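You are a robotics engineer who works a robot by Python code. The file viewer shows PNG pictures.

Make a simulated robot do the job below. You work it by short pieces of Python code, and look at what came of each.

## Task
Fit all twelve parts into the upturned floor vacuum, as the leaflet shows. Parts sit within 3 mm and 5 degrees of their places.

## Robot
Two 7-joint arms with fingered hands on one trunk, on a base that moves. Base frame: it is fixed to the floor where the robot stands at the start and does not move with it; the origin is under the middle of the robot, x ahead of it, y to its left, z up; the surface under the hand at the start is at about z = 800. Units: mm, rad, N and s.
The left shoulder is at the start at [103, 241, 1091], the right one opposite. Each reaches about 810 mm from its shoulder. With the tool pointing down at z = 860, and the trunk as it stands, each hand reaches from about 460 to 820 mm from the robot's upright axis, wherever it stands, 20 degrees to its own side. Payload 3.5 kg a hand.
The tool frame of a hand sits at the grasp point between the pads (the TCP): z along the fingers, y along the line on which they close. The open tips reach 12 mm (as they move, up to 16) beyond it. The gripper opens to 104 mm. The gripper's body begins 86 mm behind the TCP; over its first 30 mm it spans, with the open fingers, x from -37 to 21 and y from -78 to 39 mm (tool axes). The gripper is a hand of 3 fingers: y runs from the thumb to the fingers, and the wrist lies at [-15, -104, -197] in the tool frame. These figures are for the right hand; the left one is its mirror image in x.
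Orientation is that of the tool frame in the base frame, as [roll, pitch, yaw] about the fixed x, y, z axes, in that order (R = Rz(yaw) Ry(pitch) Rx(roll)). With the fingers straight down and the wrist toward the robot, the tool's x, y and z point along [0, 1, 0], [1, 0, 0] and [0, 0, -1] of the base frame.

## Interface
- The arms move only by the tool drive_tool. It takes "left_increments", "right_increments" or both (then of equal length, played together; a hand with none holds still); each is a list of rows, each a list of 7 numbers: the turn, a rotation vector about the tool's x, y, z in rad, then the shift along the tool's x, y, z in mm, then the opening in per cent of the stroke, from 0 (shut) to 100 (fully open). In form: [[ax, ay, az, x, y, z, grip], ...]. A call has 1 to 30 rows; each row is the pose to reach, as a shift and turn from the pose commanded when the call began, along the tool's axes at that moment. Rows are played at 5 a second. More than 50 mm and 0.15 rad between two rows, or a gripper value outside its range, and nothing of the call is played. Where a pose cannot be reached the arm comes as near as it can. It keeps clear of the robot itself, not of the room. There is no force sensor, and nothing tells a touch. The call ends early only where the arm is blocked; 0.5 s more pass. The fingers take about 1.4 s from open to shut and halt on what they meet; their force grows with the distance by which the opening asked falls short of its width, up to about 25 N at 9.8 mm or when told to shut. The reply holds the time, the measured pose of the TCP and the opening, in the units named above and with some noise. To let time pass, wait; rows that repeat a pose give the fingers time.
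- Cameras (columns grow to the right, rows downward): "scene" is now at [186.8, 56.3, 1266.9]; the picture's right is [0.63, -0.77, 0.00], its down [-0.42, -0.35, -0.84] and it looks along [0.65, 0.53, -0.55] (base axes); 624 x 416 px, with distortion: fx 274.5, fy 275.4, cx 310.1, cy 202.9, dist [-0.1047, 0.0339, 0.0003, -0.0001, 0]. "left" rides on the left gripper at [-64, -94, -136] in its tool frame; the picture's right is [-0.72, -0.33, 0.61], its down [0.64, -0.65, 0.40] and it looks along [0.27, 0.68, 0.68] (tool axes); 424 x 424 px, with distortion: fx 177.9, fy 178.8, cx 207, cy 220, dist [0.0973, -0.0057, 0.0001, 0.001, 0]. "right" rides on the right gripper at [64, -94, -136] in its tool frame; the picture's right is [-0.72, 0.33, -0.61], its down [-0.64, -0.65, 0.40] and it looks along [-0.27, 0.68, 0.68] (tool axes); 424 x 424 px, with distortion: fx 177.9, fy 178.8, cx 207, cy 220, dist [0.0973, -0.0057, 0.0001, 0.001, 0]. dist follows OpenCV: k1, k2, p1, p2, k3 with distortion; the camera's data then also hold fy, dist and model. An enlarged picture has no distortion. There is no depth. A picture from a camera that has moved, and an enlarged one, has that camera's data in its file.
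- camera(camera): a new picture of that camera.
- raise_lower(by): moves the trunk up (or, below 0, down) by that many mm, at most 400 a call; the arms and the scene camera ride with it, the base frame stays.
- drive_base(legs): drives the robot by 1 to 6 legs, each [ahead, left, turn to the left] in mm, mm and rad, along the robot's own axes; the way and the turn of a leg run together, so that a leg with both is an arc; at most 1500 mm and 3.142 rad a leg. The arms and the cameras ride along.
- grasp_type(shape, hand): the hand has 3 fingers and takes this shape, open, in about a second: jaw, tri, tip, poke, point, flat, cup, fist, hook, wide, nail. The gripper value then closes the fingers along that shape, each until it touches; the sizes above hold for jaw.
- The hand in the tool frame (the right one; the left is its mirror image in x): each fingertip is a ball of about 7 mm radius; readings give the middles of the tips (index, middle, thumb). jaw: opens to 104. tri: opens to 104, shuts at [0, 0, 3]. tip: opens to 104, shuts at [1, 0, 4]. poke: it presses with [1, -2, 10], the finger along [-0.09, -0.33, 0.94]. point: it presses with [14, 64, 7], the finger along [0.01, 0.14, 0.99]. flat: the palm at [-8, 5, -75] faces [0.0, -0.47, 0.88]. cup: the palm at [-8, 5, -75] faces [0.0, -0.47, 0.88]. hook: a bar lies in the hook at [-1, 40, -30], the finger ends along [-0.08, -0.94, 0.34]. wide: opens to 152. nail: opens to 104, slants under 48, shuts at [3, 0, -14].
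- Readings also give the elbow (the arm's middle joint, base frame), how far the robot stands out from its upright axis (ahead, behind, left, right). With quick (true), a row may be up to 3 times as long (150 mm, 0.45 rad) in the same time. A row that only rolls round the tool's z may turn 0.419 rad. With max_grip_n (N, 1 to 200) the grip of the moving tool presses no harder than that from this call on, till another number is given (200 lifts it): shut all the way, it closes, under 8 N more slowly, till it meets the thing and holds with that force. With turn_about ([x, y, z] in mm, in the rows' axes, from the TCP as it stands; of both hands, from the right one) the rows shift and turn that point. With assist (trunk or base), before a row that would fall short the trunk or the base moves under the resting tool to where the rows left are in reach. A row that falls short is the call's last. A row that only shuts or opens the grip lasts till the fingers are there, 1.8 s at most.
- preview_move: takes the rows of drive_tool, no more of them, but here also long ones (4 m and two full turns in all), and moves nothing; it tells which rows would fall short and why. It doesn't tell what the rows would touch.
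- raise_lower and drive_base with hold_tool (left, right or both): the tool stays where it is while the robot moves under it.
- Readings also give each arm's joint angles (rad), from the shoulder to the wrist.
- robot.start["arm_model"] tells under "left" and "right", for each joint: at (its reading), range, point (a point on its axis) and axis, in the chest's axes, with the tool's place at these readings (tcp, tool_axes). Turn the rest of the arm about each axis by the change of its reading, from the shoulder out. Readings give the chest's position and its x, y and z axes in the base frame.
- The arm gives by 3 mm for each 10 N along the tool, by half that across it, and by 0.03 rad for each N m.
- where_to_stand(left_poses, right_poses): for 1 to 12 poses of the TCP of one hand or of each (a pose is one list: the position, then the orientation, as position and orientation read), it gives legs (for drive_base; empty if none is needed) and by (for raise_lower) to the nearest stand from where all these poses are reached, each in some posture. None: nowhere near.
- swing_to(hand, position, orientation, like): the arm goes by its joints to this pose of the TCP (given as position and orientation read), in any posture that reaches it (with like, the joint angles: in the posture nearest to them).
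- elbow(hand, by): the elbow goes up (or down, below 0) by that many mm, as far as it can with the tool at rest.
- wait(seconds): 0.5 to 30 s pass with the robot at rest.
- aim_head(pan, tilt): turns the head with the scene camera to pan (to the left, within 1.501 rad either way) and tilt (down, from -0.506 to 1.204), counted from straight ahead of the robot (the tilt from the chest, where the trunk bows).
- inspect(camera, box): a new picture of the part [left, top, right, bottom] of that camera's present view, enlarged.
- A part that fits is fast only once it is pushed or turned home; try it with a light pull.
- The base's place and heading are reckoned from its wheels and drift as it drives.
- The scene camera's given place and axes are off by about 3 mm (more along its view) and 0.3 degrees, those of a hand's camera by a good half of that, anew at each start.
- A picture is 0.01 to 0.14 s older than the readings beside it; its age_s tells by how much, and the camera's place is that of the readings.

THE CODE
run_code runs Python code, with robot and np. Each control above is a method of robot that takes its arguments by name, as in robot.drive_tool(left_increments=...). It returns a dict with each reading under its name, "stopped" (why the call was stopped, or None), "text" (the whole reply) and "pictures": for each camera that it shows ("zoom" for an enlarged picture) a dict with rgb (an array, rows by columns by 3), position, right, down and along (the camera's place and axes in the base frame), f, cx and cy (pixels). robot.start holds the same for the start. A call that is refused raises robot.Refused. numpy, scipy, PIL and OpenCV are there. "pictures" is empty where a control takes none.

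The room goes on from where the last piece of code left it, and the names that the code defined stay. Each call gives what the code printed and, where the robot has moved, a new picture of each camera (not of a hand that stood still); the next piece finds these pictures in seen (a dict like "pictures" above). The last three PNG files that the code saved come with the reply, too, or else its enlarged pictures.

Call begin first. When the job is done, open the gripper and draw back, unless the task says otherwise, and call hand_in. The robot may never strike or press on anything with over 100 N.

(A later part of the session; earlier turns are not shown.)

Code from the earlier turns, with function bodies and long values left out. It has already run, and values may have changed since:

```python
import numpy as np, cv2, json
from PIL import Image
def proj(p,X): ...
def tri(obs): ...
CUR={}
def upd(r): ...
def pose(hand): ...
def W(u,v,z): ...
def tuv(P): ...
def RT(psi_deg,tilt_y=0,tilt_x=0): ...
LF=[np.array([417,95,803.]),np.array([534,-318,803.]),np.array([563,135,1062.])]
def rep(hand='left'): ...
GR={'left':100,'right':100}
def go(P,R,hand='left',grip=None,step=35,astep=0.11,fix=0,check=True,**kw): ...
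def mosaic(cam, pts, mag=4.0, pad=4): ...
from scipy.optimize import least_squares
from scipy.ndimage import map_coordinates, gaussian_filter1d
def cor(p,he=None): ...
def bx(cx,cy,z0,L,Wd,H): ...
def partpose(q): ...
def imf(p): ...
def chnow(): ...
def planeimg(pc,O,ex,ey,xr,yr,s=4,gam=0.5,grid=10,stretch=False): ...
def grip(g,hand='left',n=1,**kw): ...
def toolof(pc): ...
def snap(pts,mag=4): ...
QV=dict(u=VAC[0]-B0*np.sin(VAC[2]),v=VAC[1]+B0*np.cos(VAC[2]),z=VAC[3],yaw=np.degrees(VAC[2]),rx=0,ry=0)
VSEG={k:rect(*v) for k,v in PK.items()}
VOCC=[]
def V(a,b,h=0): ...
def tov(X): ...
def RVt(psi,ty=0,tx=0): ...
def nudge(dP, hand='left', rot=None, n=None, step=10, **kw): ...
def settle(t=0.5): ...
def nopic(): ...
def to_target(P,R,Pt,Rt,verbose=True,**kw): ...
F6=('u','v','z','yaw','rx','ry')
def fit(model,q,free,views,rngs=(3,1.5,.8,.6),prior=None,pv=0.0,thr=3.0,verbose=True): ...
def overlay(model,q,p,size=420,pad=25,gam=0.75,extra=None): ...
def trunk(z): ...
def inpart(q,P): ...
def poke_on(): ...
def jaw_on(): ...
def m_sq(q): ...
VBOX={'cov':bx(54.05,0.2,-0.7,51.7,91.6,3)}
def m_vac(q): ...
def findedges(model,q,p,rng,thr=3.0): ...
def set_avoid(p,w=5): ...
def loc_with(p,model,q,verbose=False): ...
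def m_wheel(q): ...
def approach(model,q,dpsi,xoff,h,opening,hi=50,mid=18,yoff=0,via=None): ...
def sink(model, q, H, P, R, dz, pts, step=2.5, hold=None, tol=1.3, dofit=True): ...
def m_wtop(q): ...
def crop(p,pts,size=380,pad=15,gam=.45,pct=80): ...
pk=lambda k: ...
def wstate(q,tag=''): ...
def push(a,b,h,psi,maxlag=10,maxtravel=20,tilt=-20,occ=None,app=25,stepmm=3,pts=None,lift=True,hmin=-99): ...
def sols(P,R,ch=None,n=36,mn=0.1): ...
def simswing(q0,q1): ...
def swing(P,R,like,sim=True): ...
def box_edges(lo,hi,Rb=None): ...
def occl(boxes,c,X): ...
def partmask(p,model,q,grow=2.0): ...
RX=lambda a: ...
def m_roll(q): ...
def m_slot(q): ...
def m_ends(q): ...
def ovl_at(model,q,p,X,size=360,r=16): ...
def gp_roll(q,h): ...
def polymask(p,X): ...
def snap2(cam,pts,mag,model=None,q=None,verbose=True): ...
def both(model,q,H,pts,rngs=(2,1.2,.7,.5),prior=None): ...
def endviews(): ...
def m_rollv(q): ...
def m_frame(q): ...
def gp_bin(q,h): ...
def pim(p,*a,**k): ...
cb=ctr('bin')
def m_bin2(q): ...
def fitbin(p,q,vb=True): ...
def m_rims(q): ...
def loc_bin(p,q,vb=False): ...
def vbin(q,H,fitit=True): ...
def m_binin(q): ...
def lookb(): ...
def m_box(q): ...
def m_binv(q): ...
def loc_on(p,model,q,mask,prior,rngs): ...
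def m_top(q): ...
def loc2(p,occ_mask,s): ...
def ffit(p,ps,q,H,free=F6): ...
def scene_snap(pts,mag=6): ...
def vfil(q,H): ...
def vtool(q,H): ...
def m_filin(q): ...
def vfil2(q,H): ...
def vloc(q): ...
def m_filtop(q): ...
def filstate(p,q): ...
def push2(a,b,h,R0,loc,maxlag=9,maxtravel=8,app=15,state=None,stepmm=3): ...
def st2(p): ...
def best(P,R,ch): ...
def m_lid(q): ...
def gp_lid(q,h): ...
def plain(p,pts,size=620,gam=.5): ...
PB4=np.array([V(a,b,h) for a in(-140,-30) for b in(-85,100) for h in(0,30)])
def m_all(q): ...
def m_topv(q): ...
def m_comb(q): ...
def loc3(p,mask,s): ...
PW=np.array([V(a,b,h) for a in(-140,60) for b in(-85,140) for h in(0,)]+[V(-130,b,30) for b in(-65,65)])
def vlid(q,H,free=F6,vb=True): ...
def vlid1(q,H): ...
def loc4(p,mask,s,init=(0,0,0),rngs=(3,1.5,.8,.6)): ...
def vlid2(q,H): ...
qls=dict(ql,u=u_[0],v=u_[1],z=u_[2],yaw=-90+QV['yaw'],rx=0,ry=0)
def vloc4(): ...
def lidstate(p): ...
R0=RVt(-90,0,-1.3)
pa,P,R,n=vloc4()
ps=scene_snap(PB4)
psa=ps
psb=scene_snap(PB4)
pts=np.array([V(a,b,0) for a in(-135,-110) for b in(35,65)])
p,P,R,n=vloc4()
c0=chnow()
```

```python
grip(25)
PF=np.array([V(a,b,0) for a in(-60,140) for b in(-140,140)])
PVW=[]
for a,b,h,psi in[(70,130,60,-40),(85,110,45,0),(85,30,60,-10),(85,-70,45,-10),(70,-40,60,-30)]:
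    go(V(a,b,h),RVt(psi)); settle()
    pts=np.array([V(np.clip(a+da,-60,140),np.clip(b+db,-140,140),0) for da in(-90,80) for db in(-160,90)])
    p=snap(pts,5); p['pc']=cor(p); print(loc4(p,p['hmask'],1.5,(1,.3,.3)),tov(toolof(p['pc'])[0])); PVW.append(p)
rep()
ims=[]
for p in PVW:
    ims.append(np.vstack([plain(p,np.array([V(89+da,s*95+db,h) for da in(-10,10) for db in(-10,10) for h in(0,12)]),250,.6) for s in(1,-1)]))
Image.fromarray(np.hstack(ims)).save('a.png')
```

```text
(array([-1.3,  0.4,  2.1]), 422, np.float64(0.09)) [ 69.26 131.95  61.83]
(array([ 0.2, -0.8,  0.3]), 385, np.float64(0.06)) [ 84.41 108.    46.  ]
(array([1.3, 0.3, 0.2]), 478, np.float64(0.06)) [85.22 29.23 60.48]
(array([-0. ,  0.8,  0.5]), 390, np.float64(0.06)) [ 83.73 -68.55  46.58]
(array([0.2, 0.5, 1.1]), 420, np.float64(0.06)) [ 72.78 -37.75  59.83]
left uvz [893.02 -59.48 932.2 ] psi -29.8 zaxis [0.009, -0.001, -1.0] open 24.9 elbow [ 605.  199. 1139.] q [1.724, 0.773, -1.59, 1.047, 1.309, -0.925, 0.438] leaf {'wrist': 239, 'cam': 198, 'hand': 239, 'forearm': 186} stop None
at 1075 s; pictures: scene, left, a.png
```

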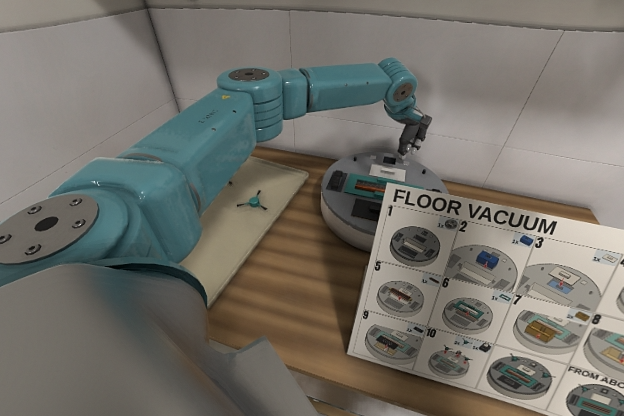

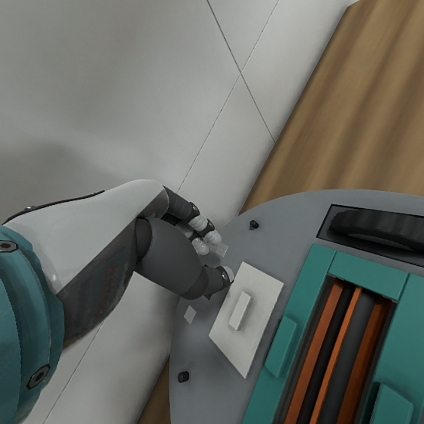

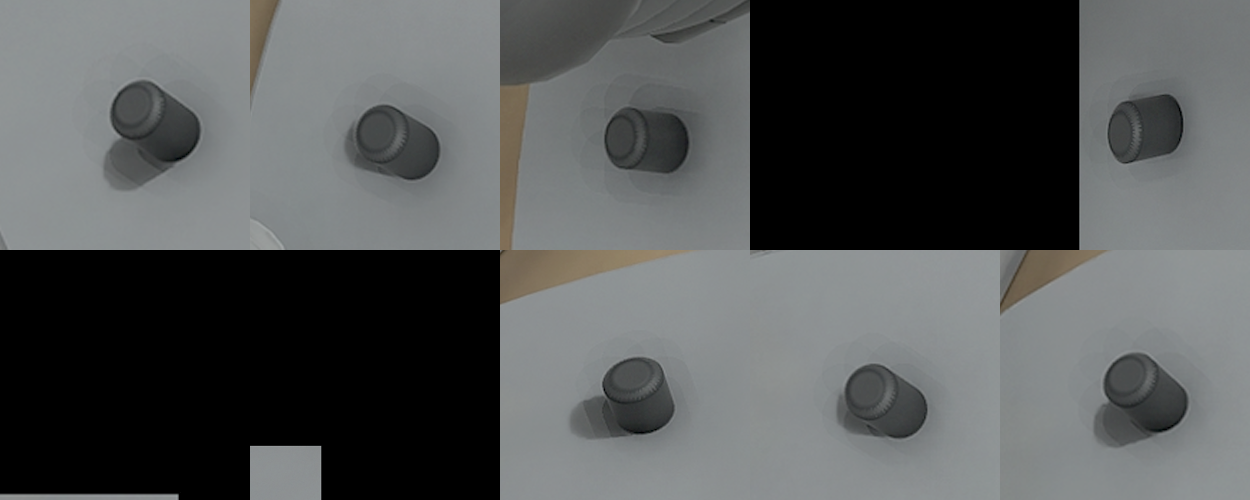

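```python
from scipy.spatial import ConvexHull
_th=np.linspace(0,2*np.pi,96,endpoint=False); _C=np.stack([np.cos(_th),np.sin(_th)],1)
def cylpts(r,z0,z1,b0=0.,b1=0.):
    ph=np.linspace(0,np.pi/2,5); prof=[(r-b0+b0*np.sin(t),z0+b0-b0*np.cos(t)) for t in ph]+[(r-b1+b1*np.cos(t),z1-b1+b1*np.sin(t)) for t in ph]
    return np.vstack([np.c_[_C*rr,np.full(len(_C),zz)] for rr,zz in prof])
def sh_post(q): return cylpts(q['D']/2,0,q['H'],q['b0'],q['b1'])
def spts(shape,q): P,R=partpose(q); return shape(q)@R.T+P
def shull(shape,q,pc,sp):
    X=spts(shape,q); uv=proj(pc,X); hv=uv[ConvexHull(uv).vertices]; pxmm=pc['f']/((X.mean(0)-pc['position'])@pc['along'])
    d_=np.roll(hv,-1,0)-hv; Ls=np.linalg.norm(d_,axis=1); cs=np.r_[0,np.cumsum(Ls)]; s=np.arange(0,cs[-1],max(sp*pxmm,2)); k=np.searchsorted(cs,s,side='right')-1
    t=d_[k]/Ls[k,None]; return hv[k]+t*(s-cs[k])[:,None],np.c_[t[:,1],-t[:,0]],pxmm
def sedges(shape,q,p,rng,chan,thr,excl=None):
    uv,n,pxmm=shull(shape,q,p['pc'],q.get('sp',0.6)); g=imf(p); Hh,Ww=g.shape[:2]; rp=max(2,rng*pxmm); ts=np.arange(-rp-2,rp+2.01,.5); e=np.c_[-n[:,1],n[:,0]]
    G=uv[:,None,None,:]+ts[None,:,None,None]*n[:,None,None,:]+np.array([-1,0,1])[None,None,:,None]*e[:,None,None,:]
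    ok=(G[...,0].min((1,2))>2)&(G[...,1].min((1,2))>2)&(G[...,0].max((1,2))<Ww-3)&(G[...,1].max((1,2))<Hh-3)
    m=p['mask'] if excl is None else excl(p,q)
    ok&=~m[np.clip(uv[:,1].astype(int),0,Hh-1),np.clip(uv[:,0].astype(int),0,Ww-1)]
    if not ok.any(): return np.zeros((0,2)),np.zeros((0,2)),pxmm
    G=G[ok]; pr=np.stack([map_coordinates(g[...,k],[G[...,1],G[...,0]],order=1) for k in range(3)],-1).mean(2); dg=gaussian_filter1d(pr,1.2,axis=1,order=1)*2
    gr=-(dg@np.array(chan,float)) if chan is not None else np.linalg.norm(dg,axis=2)/1.732; pts=[];ns=[]
    for row,u0,n0 in zip(gr,uv[ok],n[ok]):
        sc=row*np.exp(-.5*(ts/(rp*.8))**2); pk_=[j for j in range(4,len(ts)-4) if row[j]>=row[j-1] and row[j]>row[j+1] and row[j]>thr]
        if not pk_: continue
        j=max(pk_,key=lambda j:sc[j]); t=ts[j]+0.25*(row[j-1]-row[j+1])/(row[j-1]-2*row[j]+row[j+1]-1e-9); pts.append(u0+t*n0); ns.append(n0)
    return np.array(pts).reshape(-1,2),np.array(ns).reshape(-1,2),pxmm
def sfit(shape,q,free,views,chan,rngs=(2,1,.5),prior=None,pv=0.,thr=3,excl=None,verbose=True):
    q=dict(q); q0=dict(q); prior=prior or {}; nv=len(views); e=np.zeros((nv,3)); free=list(free)
    for p in views: p['pc0']=p.get('loc') or cor({k:p[k] for k in('f','cx','cy','position','right','down','along','cam')}); p['pc']=p['pc0']
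    for rng in rngs:
        ob=[sedges(shape,q,p,rng,chan,thr,excl) for p in views]
        def res(x):
            qq=dict(q); qq.update(zip(free,x)); X=spts(shape,qq); ee=x[len(free):].reshape(-1,3) if pv else e; out=[np.zeros(0)]
            for p,(pts,ns,pxmm),de in zip(views,ob,ee):
                if len(pts): out.append(((pts*ns).sum(1)-(ns@proj(p['pc0'],X-de).T).max(1))/pxmm)
            out=np.concatenate(out); res.r=out; sc=max(rng/4,.1); out=np.sign(out)*sc*np.sqrt(np.log1p((out/sc)**2))/0.3
            return np.r_[out,[(qq[k]-q0[k])/prior.get(k,30) for k in free],(ee.ravel()/pv if pv else [])]
        s=least_squares(res,np.r_[[q[k] for k in free],e.ravel() if pv else []],max_nfev=20,diff_step=None); res(s.x); q.update(zip(free,map(float,s.x)))
        if pv:
            e=s.x[len(free):].reshape(-1,3)
            for p,de in zip(views,e): p['pc']=dict(p['pc0'],position=p['pc0']['position']+de)
    sd=np.sqrt(np.diag(np.linalg.pinv(s.jac.T@s.jac))); sfit.n=len(res.r); sfit.mad=np.median(np.abs(res.r)) if len(res.r) else 9
    if verbose: print(' '.join('%s=%.2f(%.2f)'%(k,q[k],x) for k,x in zip(free,sd)),'| n',[len(o[0]) for o in ob],'mad %.2f'%sfit.mad,('pv',e.round(1).tolist()) if pv else '')
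    return q
def sover(items,p,size=400,pad=6,gam=.6,pts=None):
    X=np.vstack([spts(s,q) for s,q in items]) if pts is None else pts; uv=proj(p['pc'],X); pxmm=p['pc']['f']/((X.mean(0)-p['pc']['position'])@p['pc']['along'])
    c=(uv.min(0)+uv.max(0))/2; r=(uv.max(0)-uv.min(0)).max()/2+pad*pxmm; s_=size/(2*r); M=np.array([[s_,0,-(c[0]-r)*s_],[0,s_,-(c[1]-r)*s_]])
    im=cv2.warpAffine(p['rgb'],M,(size,size),flags=cv2.INTER_CUBIC); im=(255*(im/255.)**gam).astype(np.uint8)
    for s,q in items:
        for x in shull(s,q,p['pc'],1.0)[0]:
            y=(M@np.r_[x,1]).round().astype(int)
            if 0<=y[0]<size-1 and 0<=y[1]<size-1: im[y[1]:y[1]+2,y[0]:y[0]+2]=(255,0,255)
    return im
def vq(a,b,h,**k): u=tuv(V(a,b,h)); return dict(u=u[0],v=u[1],z=u[2],yaw=QV['yaw'],rx=0.,ry=0.,**k)
DK=(-.58,-.58,-.58); POST={}
for nm,s,vs in[('L',1,[0,1,2,4]),('R',-1,[2,3,4])]:
    vs=[PVW[i] for i in vs]
    q=sfit(sh_post,vq(88,s*95,0,D=8,H=11,b0=0.5,b1=1.2),['u','v','D','H','b1'],vs,DK,rngs=(3,1.5,.7,.4),pv=0.15,thr=5); POST[nm]=q; print(nm,tov(partpose(q)[0]))
    ims=[sover([(sh_post,q)],p,300) for p in vs]; Image.fromarray(np.hstack(ims)).save(nm+'.png')
```

```text
u=904.41(0.11) v=73.83(0.10) D=7.93(0.11) H=10.00(0.16) b1=7.73(0.08) | n [57, 55, 59, 65] mad 0.06 ('pv', [[0.0, -0.2, 0.0], [-0.0, 0.0, 0.0], [-0.0, 0.1, 0.1], [0.0, 0.1, 0.1]])
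L [85.2 93.5  0. ]
u=905.91(0.15) v=-113.15(0.10) D=7.92(0.16) H=9.87(0.23) b1=7.84(0.10) | n [60, 52, 57] mad 0.03 ('pv', [[0.0, -0.1, 0.0], [-0.0, 0.1, 0.0], [0.0, -0.0, 0.0]])
R [ 85.14 -93.49   0.  ]
at 1075 s; pictures: L.png, R.png
```

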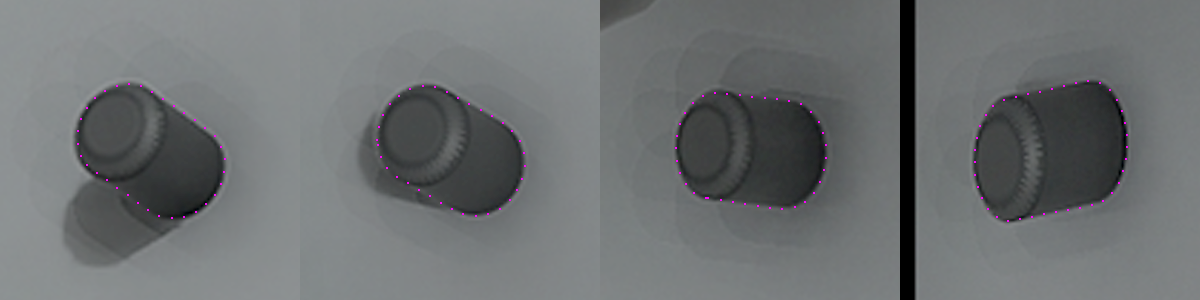

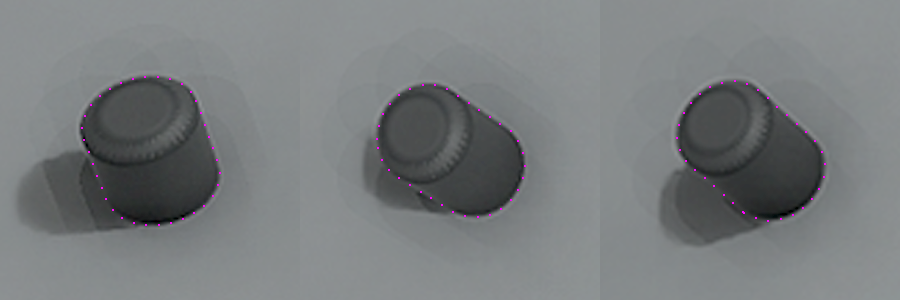

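```python
for nm,s,vs in[('L',1,[0,1,2,4]),('R',-1,[2,3,4])]:
    q=sfit(sh_post,dict(POST[nm],b1=1.3,b0=1.0),['u','v','D','H'],[PVW[i] for i in vs],DK,rngs=(1.5,.7,.4),pv=0.15,thr=5); POST[nm]=q; print(nm,tov(partpose(q)[0]))
go(V(50,60,100),RVt(-20)); go(W(780,250,960),RT(-10)); grip(45)
def sh_hub(q): return cylpts(q['D']/2,0,q['H'],q['b0'],q['b1'])
qh=dict(u=721,v=302,z=805.5,yaw=0.,rx=0.,ry=0.,D=25,H=13,b0=1.,b1=1.5)
def hpts(q,r=55): return np.array([W(q['u']+a,q['v']+b,q['z']+h) for a in(-r,r) for b in(-r,r) for h in(0,15)])
BV=[]
for u,v,z,psi in[(740,330,880,0),(700,350,860,-40),(730,320,855,25)]:
    go(W(u,v,z),RT(psi)); settle(); p=snap(hpts(qh),6); p['pc']=cor(p); BV.append(p)
rep()
Image.fromarray(np.hstack([plain(p,hpts(qh,40),420,.7) for p in BV])).save('a.png')
Image.fromarray(np.hstack([plain(p,hpts(qh,13),420,.7) for p in BV])).save('b.png')
```

```text
u=904.23(0.10) v=73.70(0.10) D=7.88(0.07) H=10.95(0.15) | n [57, 54, 59, 65] mad 0.05 ('pv', [[0.0, -0.3, 0.0], [0.0, 0.0, 0.0], [-0.0, 0.1, 0.1], [0.0, 0.1, 0.1]])
L [85.02 93.37  0.  ]
u=905.70(0.13) v=-113.09(0.10) D=7.90(0.09) H=11.05(0.21) | n [60, 52, 57] mad 0.03 ('pv', [[0.0, -0.1, 0.0], [-0.0, 0.2, 0.0], [0.0, -0.0, 0.0]])
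R [ 84.93 -93.42   0.  ]
left uvz [731.58 322.05 853.  ] psi 24.7 zaxis [-0.003, -0.002, -1.0] open 46.0 elbow [ 419.  454. 1137.] q [1.691, 1.866, -1.84, 2.007, 0.771, -1.094, 1.449] leaf {'wrist': 311, 'cam': 266, 'hand': 311, 'forearm': 311} stop None
at 1087 s; pictures: scene, left, a.png, b.png
```

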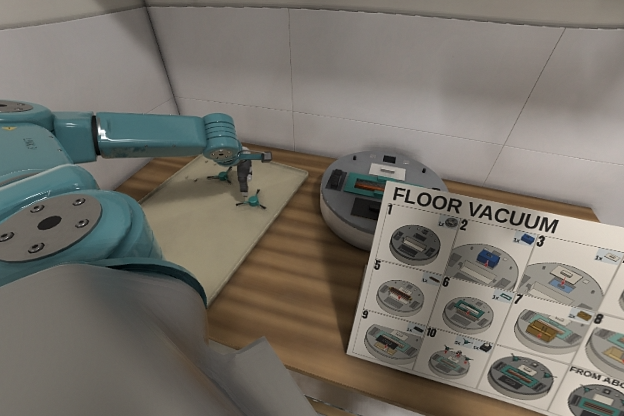

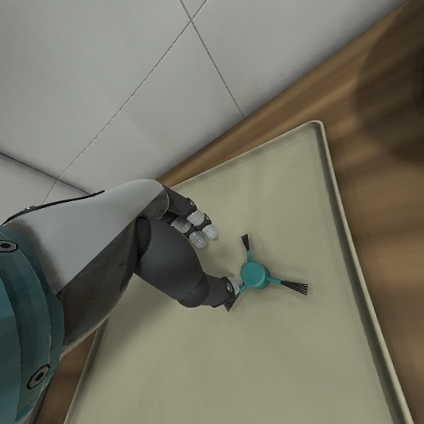

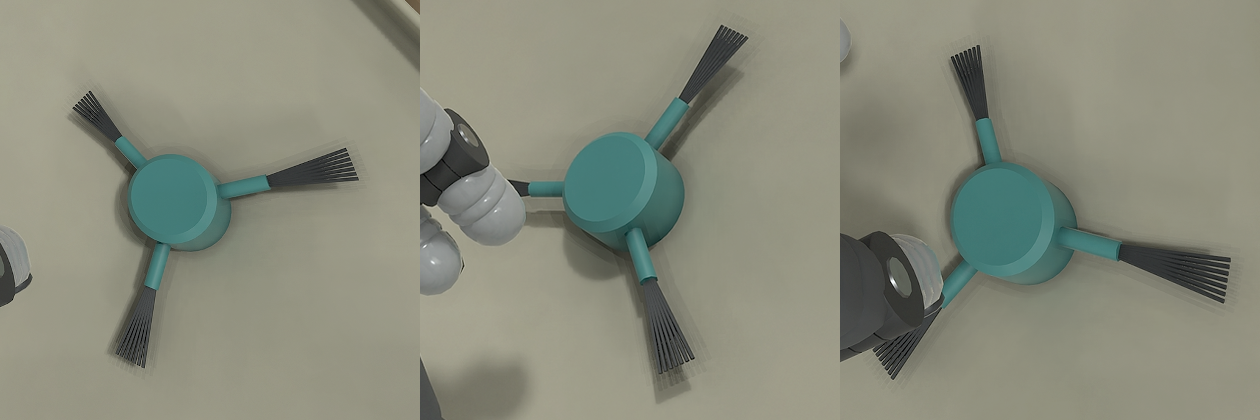

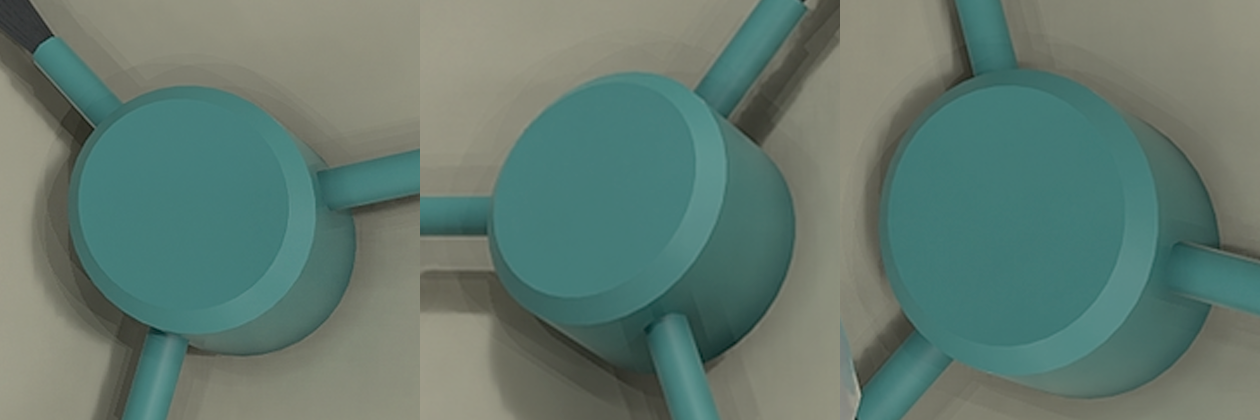

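```python
def sh_hub(q):
    r=q['D']/2; return np.vstack([np.c_[_C*rr,np.full(len(_C),zz)] for rr,zz in[(r,0),(r,q['H']-q['b1']),(r-q['b1'],q['H'])]])
TC=(-1,1,0)
def unplain(p,pts,size,xy):
    uv=proj(p['pc'],pts); c=(uv.min(0)+uv.max(0))/2; r=(uv.max(0)-uv.min(0)).max()/2+8; s=size/(2*r); return np.array(xy)/s+c-r
hp=hpts(qh,40)
obs={'A_st':[(119,139),(686-420,101),(983-840,119)],'A_tip':[(82,100),(735-420,31),(964-840,49)],'B_st':[(269,182),(649-420,280),(1119-840,251)],'B_tip':[(353,163),(677-420,367),(1229-840,280)],'C_st':[(155,288),(529-420,189),None],'C_tip':[(130,362),None,(884-840,364)]}
AR={}
for k,v in obs.items():
    o=[(p['pc'],*unplain(p,hp,420,x)) for p,x in zip(BV,v) if x]; X,e=tri(o); AR[k]=tuv(X); print(k,AR[k],e)
c=np.mean([AR[k] for k in('A_st','B_st','C_st')],0); print(c)
for k in AR: d_=AR[k]-c; print(k,'r %.1f ang %.1f'%(np.hypot(*d_[:2]),np.degrees(np.arctan2(d_[1],d_[0]))))
qh.update(u=c[0],v=c[1],D=24,H=14,b1=1.5,yaw=np.degrees(np.arctan2(*(AR['A_tip']-c)[1::-1])))
def armmask(p,q):
    m=p['mask'].astype(np.uint8).copy(); P,R=partpose(q); pc=p['pc']
    for k in range(3):
        t=k*2*np.pi/3
        for r in np.linspace(q['D']/2,q['D']/2+22,12):
            X=P+R@np.array([r*np.cos(t),r*np.sin(t),q.get('az',10)]); uv=proj(pc,X)[0]; cv2.circle(m,(int(uv[0]),int(uv[1])),int(3.6*pc['f']/((X-pc['position'])@pc['along'])),1,-1)
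    return m>0
qh['az']=c[2]-805.5
qh=sfit(sh_hub,qh,['u','v','z','D','H','b1'],BV,TC,rngs=(3,1.5,.7,.4),pv=0.4,thr=2.5,excl=armmask,prior=dict(z=1.5,b1=.5))
Image.fromarray(np.hstack([sover([(sh_hub,qh)],p,420) for p in BV])).save('a.png')
```

```text
A_st [722.13 292.67 837.72] [13.6, 25.3, 13.0]
A_tip [713.95 285.22 867.84] [20.7, 39.2, 22.3]
B_st [730.19 296.41 755.57] [15.8, 18.9, 8.1]
B_tip [728.06 287.01 724.85] [32.9, 45.9, 16.3]
C_st [695.96 315.95 862.81] [8.6, 8.6]
C_tip [691.53 339.8  811.79] [0.0, 0.0]
[716.09 301.67 818.7 ]
A_st r 10.8 ang -56.2
A_tip r 16.6 ang -97.4
B_st r 15.1 ang -20.5
B_tip r 18.9 ang -50.8
C_st r 24.7 ang 144.7
C_tip r 45.4 ang 122.8
u=720.28(0.36) v=302.67(0.25) z=804.31(0.67) D=25.79(0.11) H=15.26(0.54) b1=1.50(0.50) | n [106, 110, 106] mad 0.03 ('pv', [[-0.1, 0.3, -0.2], [-0.2, -0.4, 0.1], [0.3, 0.2, 0.2]])
at 1087 s; pictures: a.png
```

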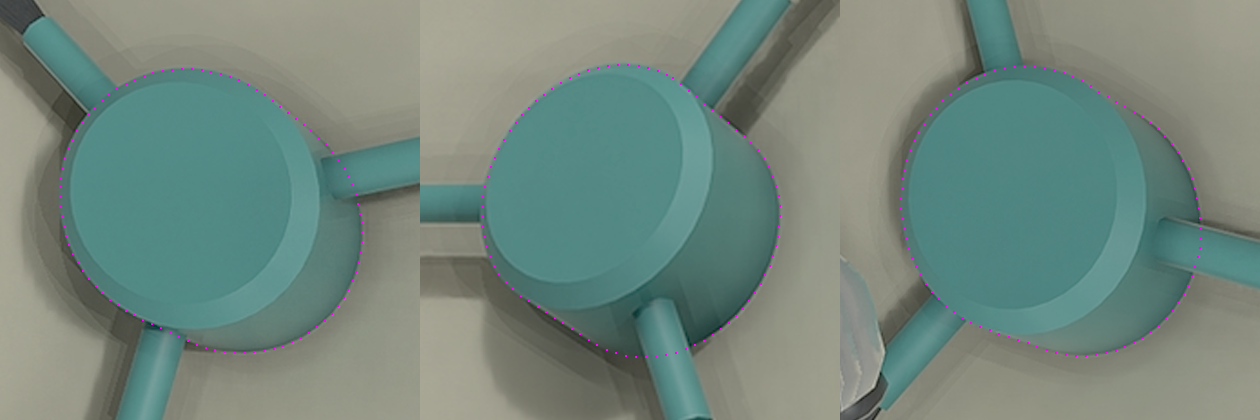

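```python
obs={'A_st':[(119,139),(529-420,189),(983-840,119)],'A_tip':[(82,100),None,(964-840,49)],'B_st':[(269,182),(686-420,101),(1119-840,251)],'B_tip':[(353,163),(735-420,31),(1229-840,280)],'C_st':[(155,288),(649-420,280),None],'C_tip':[(130,362),(677-420,367),(884-840,364)]}
c=np.array([qh['u'],qh['v'],qh['z']])
for k,v in obs.items():
    o=[(p['pc'],*unplain(dict(p,pc=cor(p)),hp,420,x)) for p,x in zip(BV,v) if x]; X,e=tri(o); d_=tuv(X)-c; print(k,'r %.1f ang %.1f z %.1f'%(np.hypot(*d_[:2]),np.degrees(np.arctan2(d_[1],d_[0])),d_[2]),e)
r=robot.aim_head(pan=0.55,tilt=0.85); upd(r)
pl=mosaic('scene',np.array([LF[0],LF[1],LF[2]-[0,0,130],LF[1]+(LF[2]-LF[0])*.5]),5); pl['pc']=cor(pl)
ex=(LF[1]-LF[0]); Lx=np.linalg.norm(ex); ex/=Lx; ey=LF[2]-LF[0]; ey-=ex*(ey@ex); ey/=np.linalg.norm(ey)
Image.fromarray(planeimg(pl,LF[0],ex,ey,(100,Lx),(0,110),s=4,gam=.8,grid=0)).save('a.png')
```

```text
A_st r 26.7 ang 7.6 z 8.8 [0.2, 0.4, 0.2]
A_tip r 47.1 ang 7.9 z 8.3 [0.5, 0.5]
B_st r 26.1 ang -112.8 z 8.7 [0.1, 0.5, 0.4]
B_tip r 47.0 ang -112.0 z 8.5 [0.0, 0.1, 0.1]
C_st r 25.6 ang 129.1 z 8.5 [0.5, 0.5]
C_tip r 46.8 ang 127.7 z 8.0 [0.3, 0.2, 0.2]
at 1088 s; pictures: scene, a.png
```

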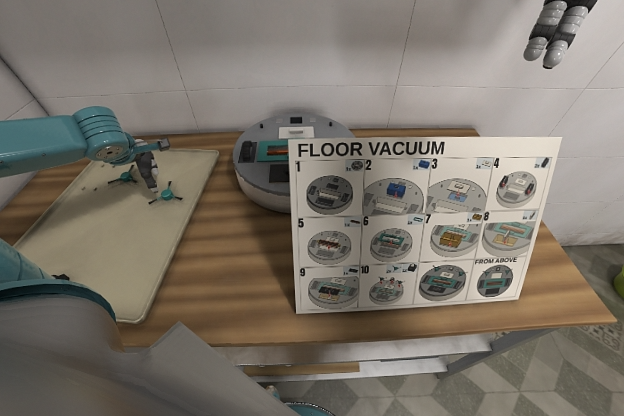

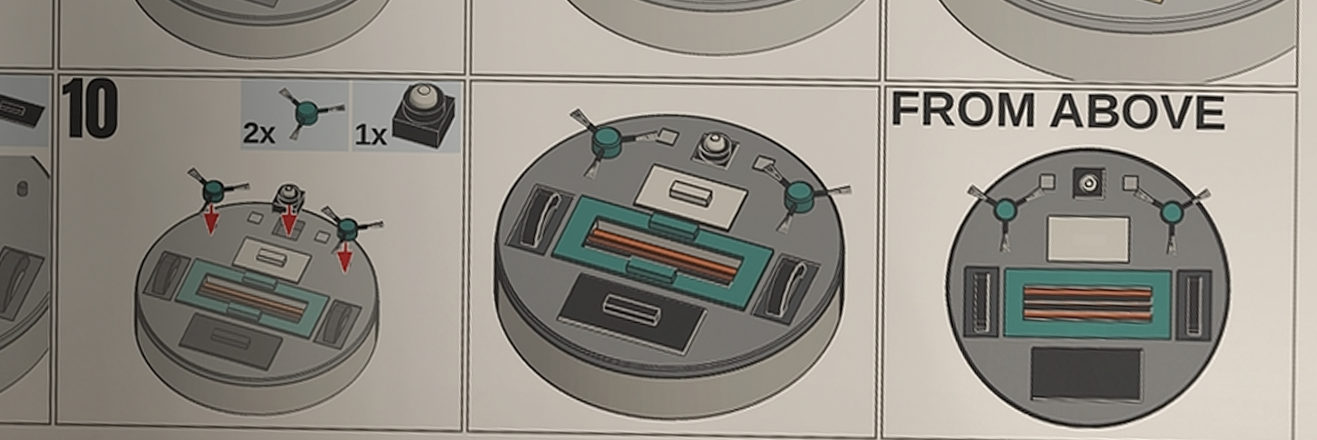

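```python
upd(robot.aim_head(pan=0.9,tilt=0.75))
qh.update(yaw=7.8,az=8.6)
go(W(740,250,930),RT(-40)); ims=[]
for sh in('tri','tip','nail'):
    upd(robot.grasp_type(shape=sh,hand='left')); GR['left']=100
    for g in(36,25):
        grip(g,max_grip_n=200); settle(); print(sh,g,CUR['left_opening'],CUR['left_fingertips'])
    P,R=pose('left'); pts=np.array([P+R@np.array([x,y,z]) for x in(-15,20) for y in(-40,40) for z in(-20,15)])
    p=snap(pts,4); p['pc']=cor(p); ps=mosaic('scene',pts,6); ps['pc']=cor(ps); ims.append(np.vstack([plain(p,pts,400,.7),plain(ps,pts,400,.7)]))
Image.fromarray(np.hstack(ims)).save('a.png')
c0=chnow()
for dz in(0,-50,-100):
    for psi in(-60,-30,30):
        r_=best(V(85,-93.4,20),RVt(psi),(c0[0]+[0,0,dz],c0[1]))[0]; print(dz,psi,r_)
```

```text
tri 36 37.9 [[-9.1, 25.3, 4.6], [9.2, 25.9, 3.8], [0.4, -26.7, 2.7]]
tri 25 25.4 [[-9.0, 19.6, 4.1], [8.7, 19.6, 3.4], [0.3, -21.6, 2.9]]
tip 36 37.1 [[-0.4, 26.1, 4.2], [8.9, -3.6, -46.8], [-0.8, -27.0, 3.7]]
tip 25 25.6 [[0.4, 21.0, 3.3], [8.9, -3.6, -46.8], [0.1, -21.3, 3.3]]
nail 36 37.4 [[-1.8, 25.9, -14.2], [8.8, -3.9, -46.8], [-1.7, -27.5, -14.7]]
nail 25 26.1 [[-2.7, 20.4, -13.4], [9.4, -4.0, -47.3], [-2.2, -21.5, -15.4]]
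0 -60 None
0 -30 (np.float64(0.64), [1.33, 0.26, -0.2, 0.67, 0.31, -1.16, -0.01], [576.0, 78.0, 1052.0])
0 30 None
-50 -60 None
-50 -30 (np.float64(0.67), [1.4, 0.27, -0.21, 0.71, 0.31, -1.27, -0.0], [582.0, 77.0, 1022.0])
-50 30 None
-100 -60 None
-100 -30 (np.float64(0.65), [1.5, 0.27, -0.23, 0.68, 0.32, -1.34, -0.0], [587.0, 74.0, 1002.0])
-100 30 None
at 1106 s; pictures: scene, left, a.png
```

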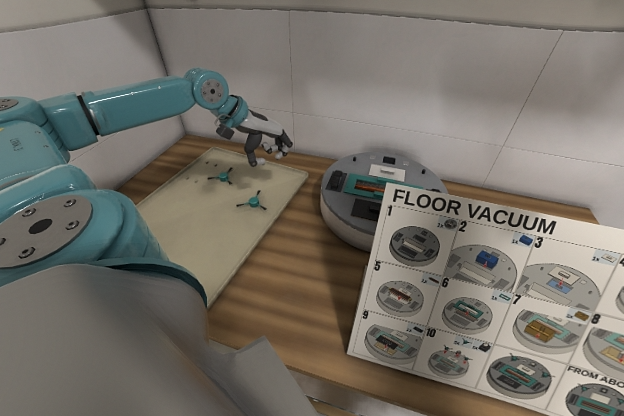

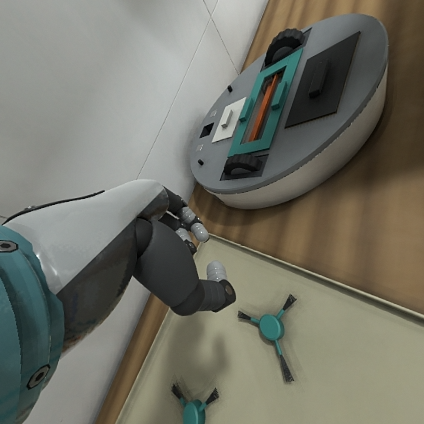

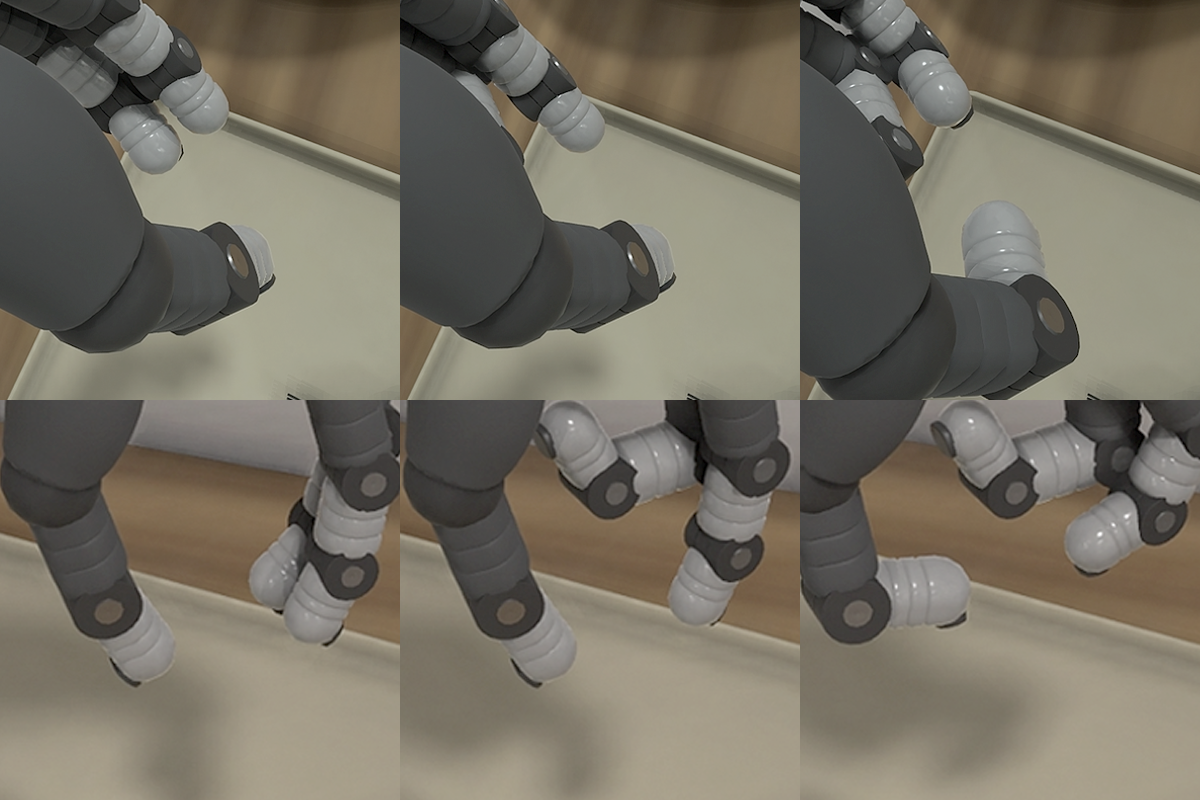

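```python
upd(robot.grasp_type(shape='tri',hand='left')); GR['left']=100; grip(35)
def sh_arm(k):
    def f(q):
        t=k*2*np.pi/3; e=np.array([np.cos(t),np.sin(t),0]); n=np.array([-e[1],e[0],0]); c=_C[::4]
        return np.vstack([e*r+np.outer(c[:,0],n)*2.1+np.outer(c[:,1],[0,0,1.])*2.1+[0,0,q['az']] for r in(13,26)])
    return f
def m_arms(q):
    s=[]
    for k in range(3):
        t=k*2*np.pi/3; e=np.array([np.cos(t),np.sin(t),0]); s.append((e*15+[0,0,q['az']],e*25+[0,0,q['az']]))
    return s
def armyaw(p,q,vb=False):
    # mean direction of the visible teal arm stems, from the colour image projected on their plane
    P,R=partpose(q); out=[]; g=p['rgb'].astype(np.float32); te=g[...,1]-g[...,0]
    for k in range(3):
        rs=np.arange(19,25,.5); ts=np.radians(120*k+np.arange(-18,18.1,.25)); X=np.stack([np.outer(rs,np.cos(ts)),np.outer(rs,np.sin(ts)),np.full((len(rs),len(ts)),q['az'])],-1)@R.T+P
        uv=proj(p['pc'],X.reshape(-1,3)); v=map_coordinates(te,[uv[:,1],uv[:,0]],order=1).reshape(len(rs),-1); w=(v>18).astype(float); wd=w.sum(1)*.25*np.pi/180*rs
        ok=(wd>3.4)&(wd<7.5)&(w[:,0]==0)&(w[:,-1]==0)
        if ok.sum()>4: out.append((k,round(float(np.median((w[ok]@(np.degrees(ts)-120*k))/w[ok].sum(1))),1),round(float(wd[ok].mean()),1)))
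    return out
def hubrel(q,free=('u','v','z'),prior=dict(z=.7)):
    settle(); p=snap(hpts(q,30),6); p['pc']=cor(p); q2=sfit(sh_hub,q,free,[p],TC,rngs=(3,1.5,.7,.4),thr=2.5,excl=armmask,prior=prior); P,R=toolof(p['pc']); print('   arms',armyaw(p,q2)); return p,q2,P,R
def gp_hub(q,h,dpsi=0,ty=0):
    R=RT(q['yaw']+dpsi,ty,-1); return W(q['u'],q['v'],q['z']+h)-R@np.array([0,0,3.5]),R
qh.update(D=25.8,H=15.2,b1=1.5)
go(*gp_hub(qh,45)); rep(); p,qh,P,R=hubrel(qh); to_target(P,R,*gp_hub(qh,25),step=8)
p,qh,P,R=hubrel(qh); print(np.array([inpart(qh,P+R@np.array(t)) for t in CUR['left_fingertips']]).round(1).tolist())
Image.fromarray(sover([(sh_hub,qh)]+[(sh_arm(k),qh) for k in range(3)],p,700)).save('a.png')
```

```text
left uvz [719.08 300.75 852.2 ] psi 7.7 zaxis [0.02, 0.004, -1.0] open 36.4 elbow [ 399.  458. 1139.] q [1.695, 1.937, -1.868, 2.072, 0.766, -0.906, 1.203] leaf {'wrist': 317, 'cam': 252, 'hand': 317, 'forearm': 317} stop None
u=720.28(0.20) v=302.61(0.16) z=803.76(0.41) | n [99] mad 0.03 
   arms [(0, 0.4, 4.3), (2, 0.3, 4.3)]
move [  0.68  -0.05 -19.81] rot deg [0.07 0.06 0.11]
u=720.27(0.24) v=302.61(0.18) z=803.55(0.39) | n [76] mad 0.02 
   arms [(0, 0.5, 4.3), (2, 0.4, 4.3)]
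[[24.3, -10.3, 22.7], [24.9, 7.9, 22.8], [-27.1, -1.2, 23.9]]
at 1113 s; pictures: scene, left, a.png
```

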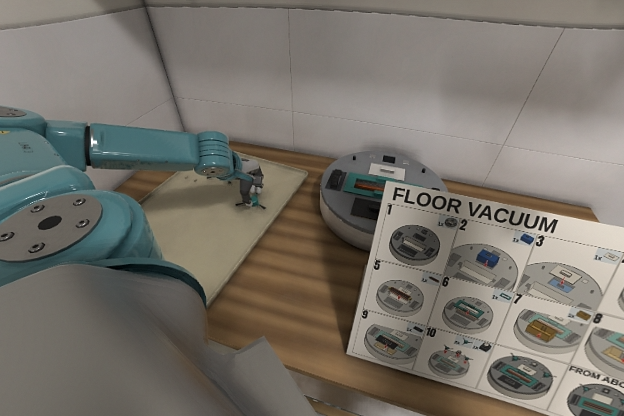

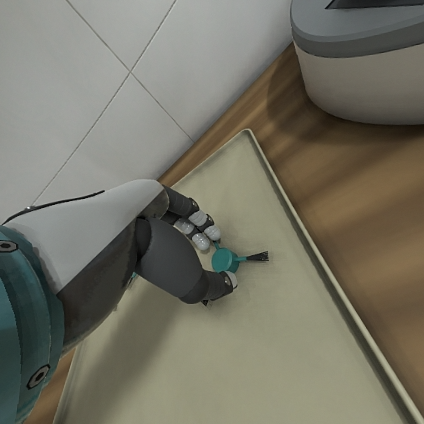

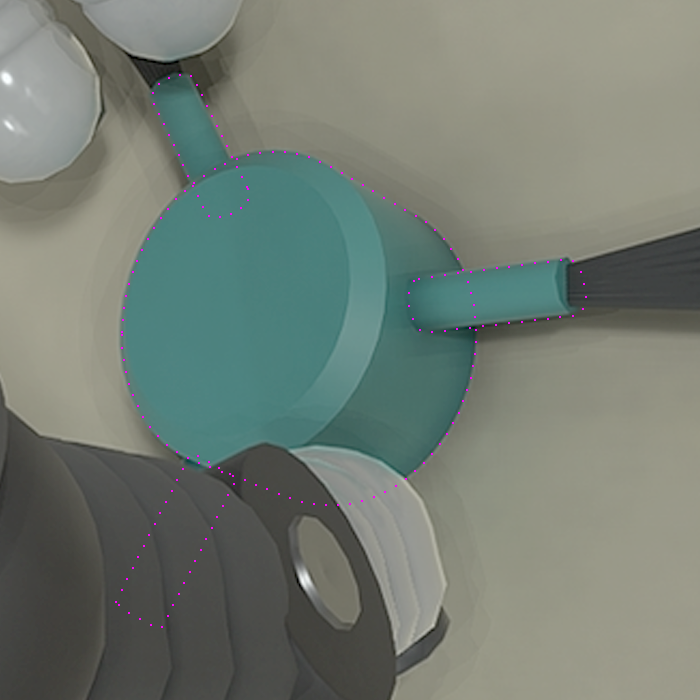

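```python
qh['yaw']+=0.4
def tips_in(q,P,R): return np.array([inpart(q,P+R@np.array(t)) for t in CUR['left_fingertips']])
def gp_hub(q,h,dpsi=0,ty=0):
    R=RT(q['yaw']+dpsi,ty,-1.5); return W(q['u'],q['v'],q['z']+h)-R@np.array([0,0,3.5]),R
for hh in(17,17,17,10.3):
    to_target(P,R,*gp_hub(qh,hh),step=3,verbose=False); p,qh,P,R=hubrel(qh); T_=tips_in(qh,P,R); print(T_.round(1).tolist())
    if hh>15 and abs(T_[:2,1].mean())<0.4: 
        nudge([0,0,10.3-T_[:,2].mean()],step=2); p,qh,P,R=hubrel(qh); T_=tips_in(qh,P,R); print(T_.round(1).tolist()); break
ps=mosaic('scene',hpts(qh,30),6); ps['pc']=cor(ps)
Image.fromarray(np.hstack([sover([(sh_hub,qh)]+[(sh_arm(k),qh) for k in range(3)],p,620),plain(ps,hpts(qh,30),620,.7)])).save('a.png')
```

```text
u=719.62(0.24) v=303.02(0.18) z=803.33(0.38) | n [78] mad 0.02 
   arms [(0, 0.0, 4.2), (2, 0.0, 4.4)]
[[25.0, -8.8, 17.4], [25.5, 9.4, 17.6], [-26.4, 0.1, 18.7]]
u=723.72(0.28) v=305.19(0.26) z=803.74(0.45) | n [54] mad 0.06 
   arms [(2, 6.9, 4.8)]
[[20.5, -9.8, 11.8], [21.0, 8.4, 12.0], [-30.9, -0.8, 13.1]]
at 1116 s; pictures: scene, left, a.png
```

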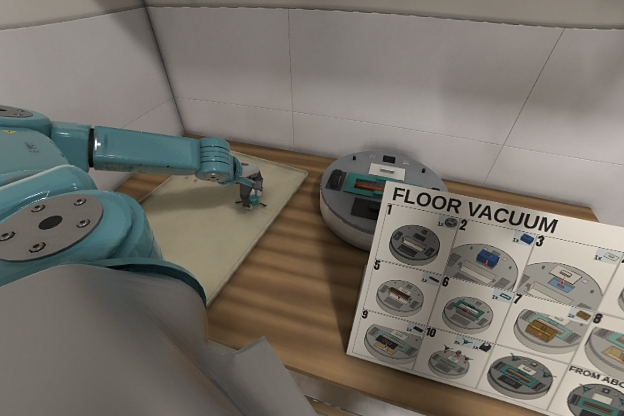

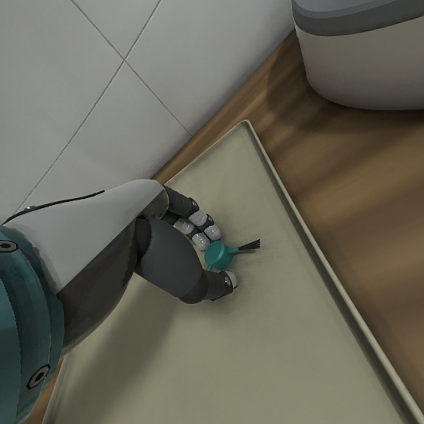

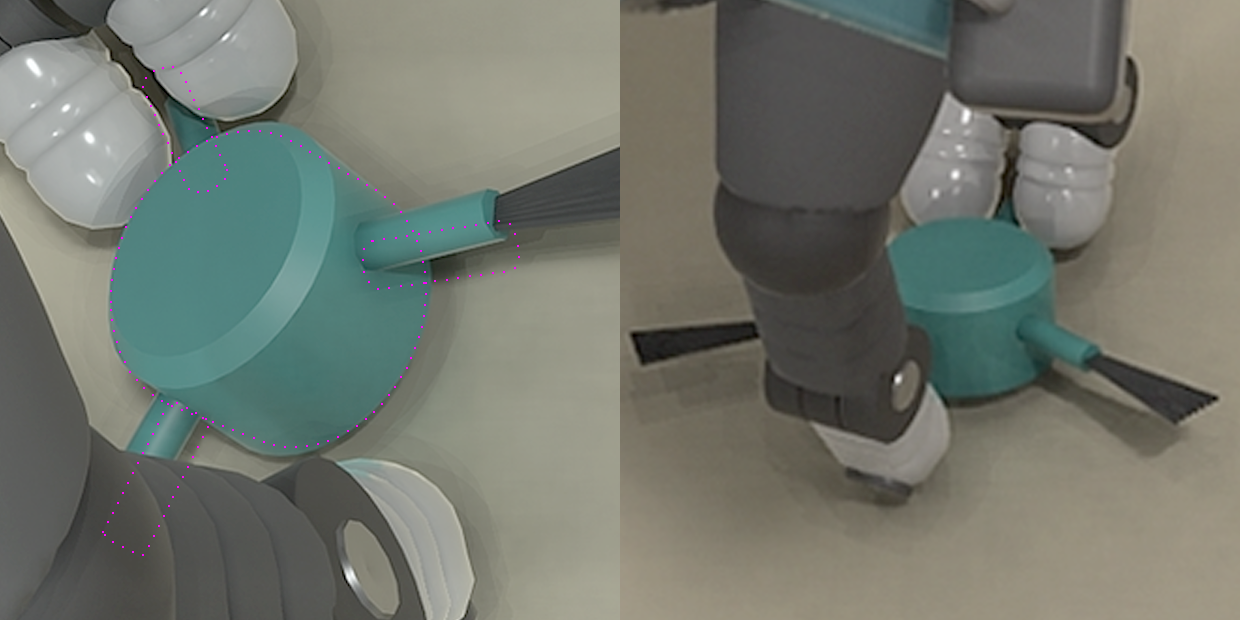

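```python
nudge([0,0,8],step=1.2); nudge([0,0,22],step=6)
qh.update(u=720,v=303,z=803.6)
p,qh,P,R=hubrel(qh); ay=armyaw(p,qh); qh['yaw']+=np.mean([a[1] for a in ay]); print(qh)
i1=sover([(sh_hub,qh)]+[(sh_arm(k),qh) for k in range(3)],p,620)
upd(robot.grasp_type(shape='tip',hand='left')); GR['left']=100; grip(35)
def gp_hub(q,h,dpsi=30,xo=1.0):
    R=RT(q['yaw']+dpsi,0,-1.0); return W(q['u'],q['v'],q['z']+h)-R@np.array([-xo*np.sign(dpsi),-0.3,3.5]),R
go(*gp_hub(qh,35)); rep(); p,qh,P,R=hubrel(qh); print(tips_in(qh,P,R).round(1).tolist())
Image.fromarray(np.hstack([i1,sover([(sh_hub,qh)]+[(sh_arm(k),qh) for k in range(3)],p,620)])).save('a.png')
```

```text
u=720.19(0.20) v=302.59(0.16) z=804.39(0.39) | n [99] mad 0.03 
   arms [(0, 2.6, 4.3), (2, 2.6, 4.4)]
{'u': 720.1932031461248, 'v': 302.58802610210654, 'z': 804.3942640247157, 'yaw': np.float64(10.799999999999999), 'rx': 0.0, 'ry': 0.0, 'D': 25.8, 'H': 15.2, 'b0': 1.0, 'b1': 1.5, 'az': 8.6}
left uvz [721.69 302.74 842.8 ] psi 41.2 zaxis [0.015, 0.011, -1.0] open 34.5 elbow [ 453.  438. 1136.] q [1.684, 1.74, -1.88, 2.058, 0.717, -1.358, 1.847] leaf {'wrist': 264, 'cam': 248, 'hand': 264, 'forearm': 264} stop None
u=719.96(0.10) v=302.63(0.25) z=804.35(0.41) | n [84] mad 0.03 
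   arms [(0, 0.4, 4.8), (2, -0.6, 4.1)]
[[22.8, 14.3, 35.7], [-6.3, 6.5, 86.3], [-20.7, -12.0, 36.2]]
at 1125 s; pictures: scene, left, a.png
```

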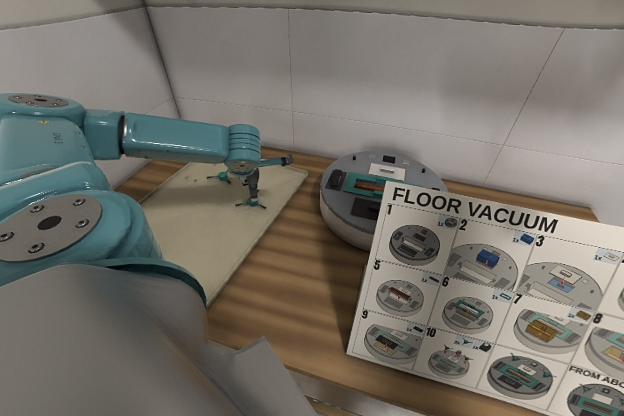

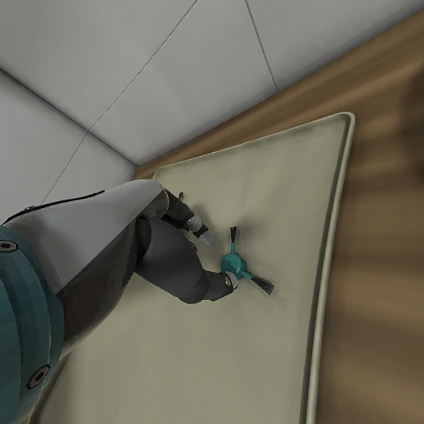

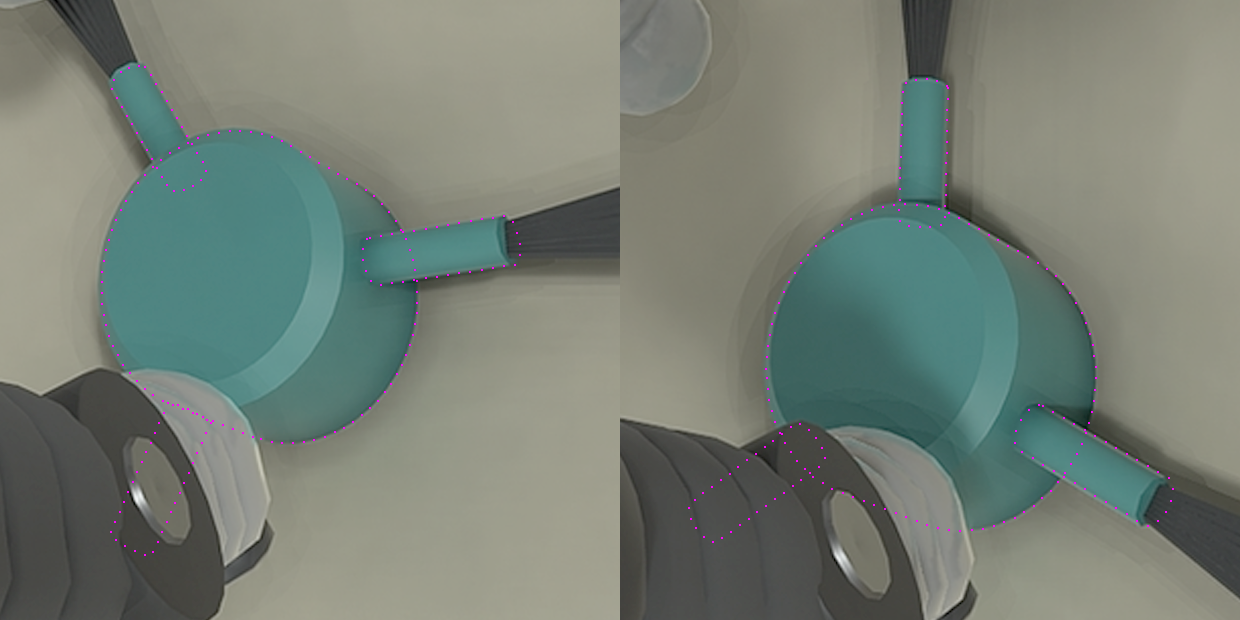

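```python
def tool_in(q,P,R): return R.T@(partpose(q)[0]-P)
for hh in(19,9.6):
    to_target(P,R,*gp_hub(qh,hh),step=3,verbose=False); p,qh,P,R=hubrel(qh); print(tips_in(qh,P,R)[[0,2]].round(1).tolist(),tool_in(qh,P,R))
for i in range(3):
    t=tool_in(qh,P,R)
    if abs(t[0]+0.8)<.6 and abs(t[1]+0.3)<1 and abs(t[2]-13.1)<.8: break
    to_target(P,R,*gp_hub(qh,9.6,xo=.8),step=2,verbose=False); p,qh,P,R=hubrel(qh); print(tips_in(qh,P,R)[[0,2]].round(1).tolist(),tool_in(qh,P,R))
grip(0,max_grip_n=5); settle(1.0); print(CUR['left_opening'],CUR['left_fingertips'])
p,qh,P,R=hubrel(qh); print(tips_in(qh,P,R)[[0,2]].round(1).tolist(),tool_in(qh,P,R))
Image.fromarray(sover([(sh_hub,qh)]+[(sh_arm(k),qh) for k in range(3)],p,620)).save('a.png')
```

```text
u=719.34(0.14) v=304.30(0.29) z=804.12(0.40) | n [84] mad 0.05 
   arms [(0, 0.2, 4.8), (1, -1.5, 4.4), (2, -0.1, 4.1)]
[[19.4, 14.8, 19.5], [-24.3, -11.1, 20.0]] [-2.17 -0.05 22.75]
u=720.09(0.18) v=301.12(0.35) z=803.96(0.46) | n [63] mad 0.04 
   arms [(0, 0.1, 5.1), (2, -0.1, 4.1)]
[[21.2, 13.7, 8.9], [-22.3, -12.2, 8.7]] [-0.17 -0.85 12.12]
u=719.50(0.15) v=303.27(0.31) z=803.95(0.41) | n [68] mad 0.04 
   arms [(0, 0.2, 5.0), (1, -1.4, 4.5), (2, -0.1, 4.1)]
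[[19.9, 14.4, 10.2], [-23.5, -11.6, 9.9]] [-1.36 -0.16 13.42]
18.7 [[-0.1, 16.3, 3.3], [9.3, -3.3, -56.4], [0.0, -19.3, 2.6]]
u=718.93(0.21) v=302.43(0.40) z=804.20(0.55) | n [50] mad 0.05 
   arms [(0, 0.4, 5.0), (2, -0.9, 4.1)]
[[14.1, 10.0, 10.1], [-16.7, -7.8, 10.1]] [-1.64 -1.15 13.06]
at 1132 s; pictures: scene, left, a.png
```

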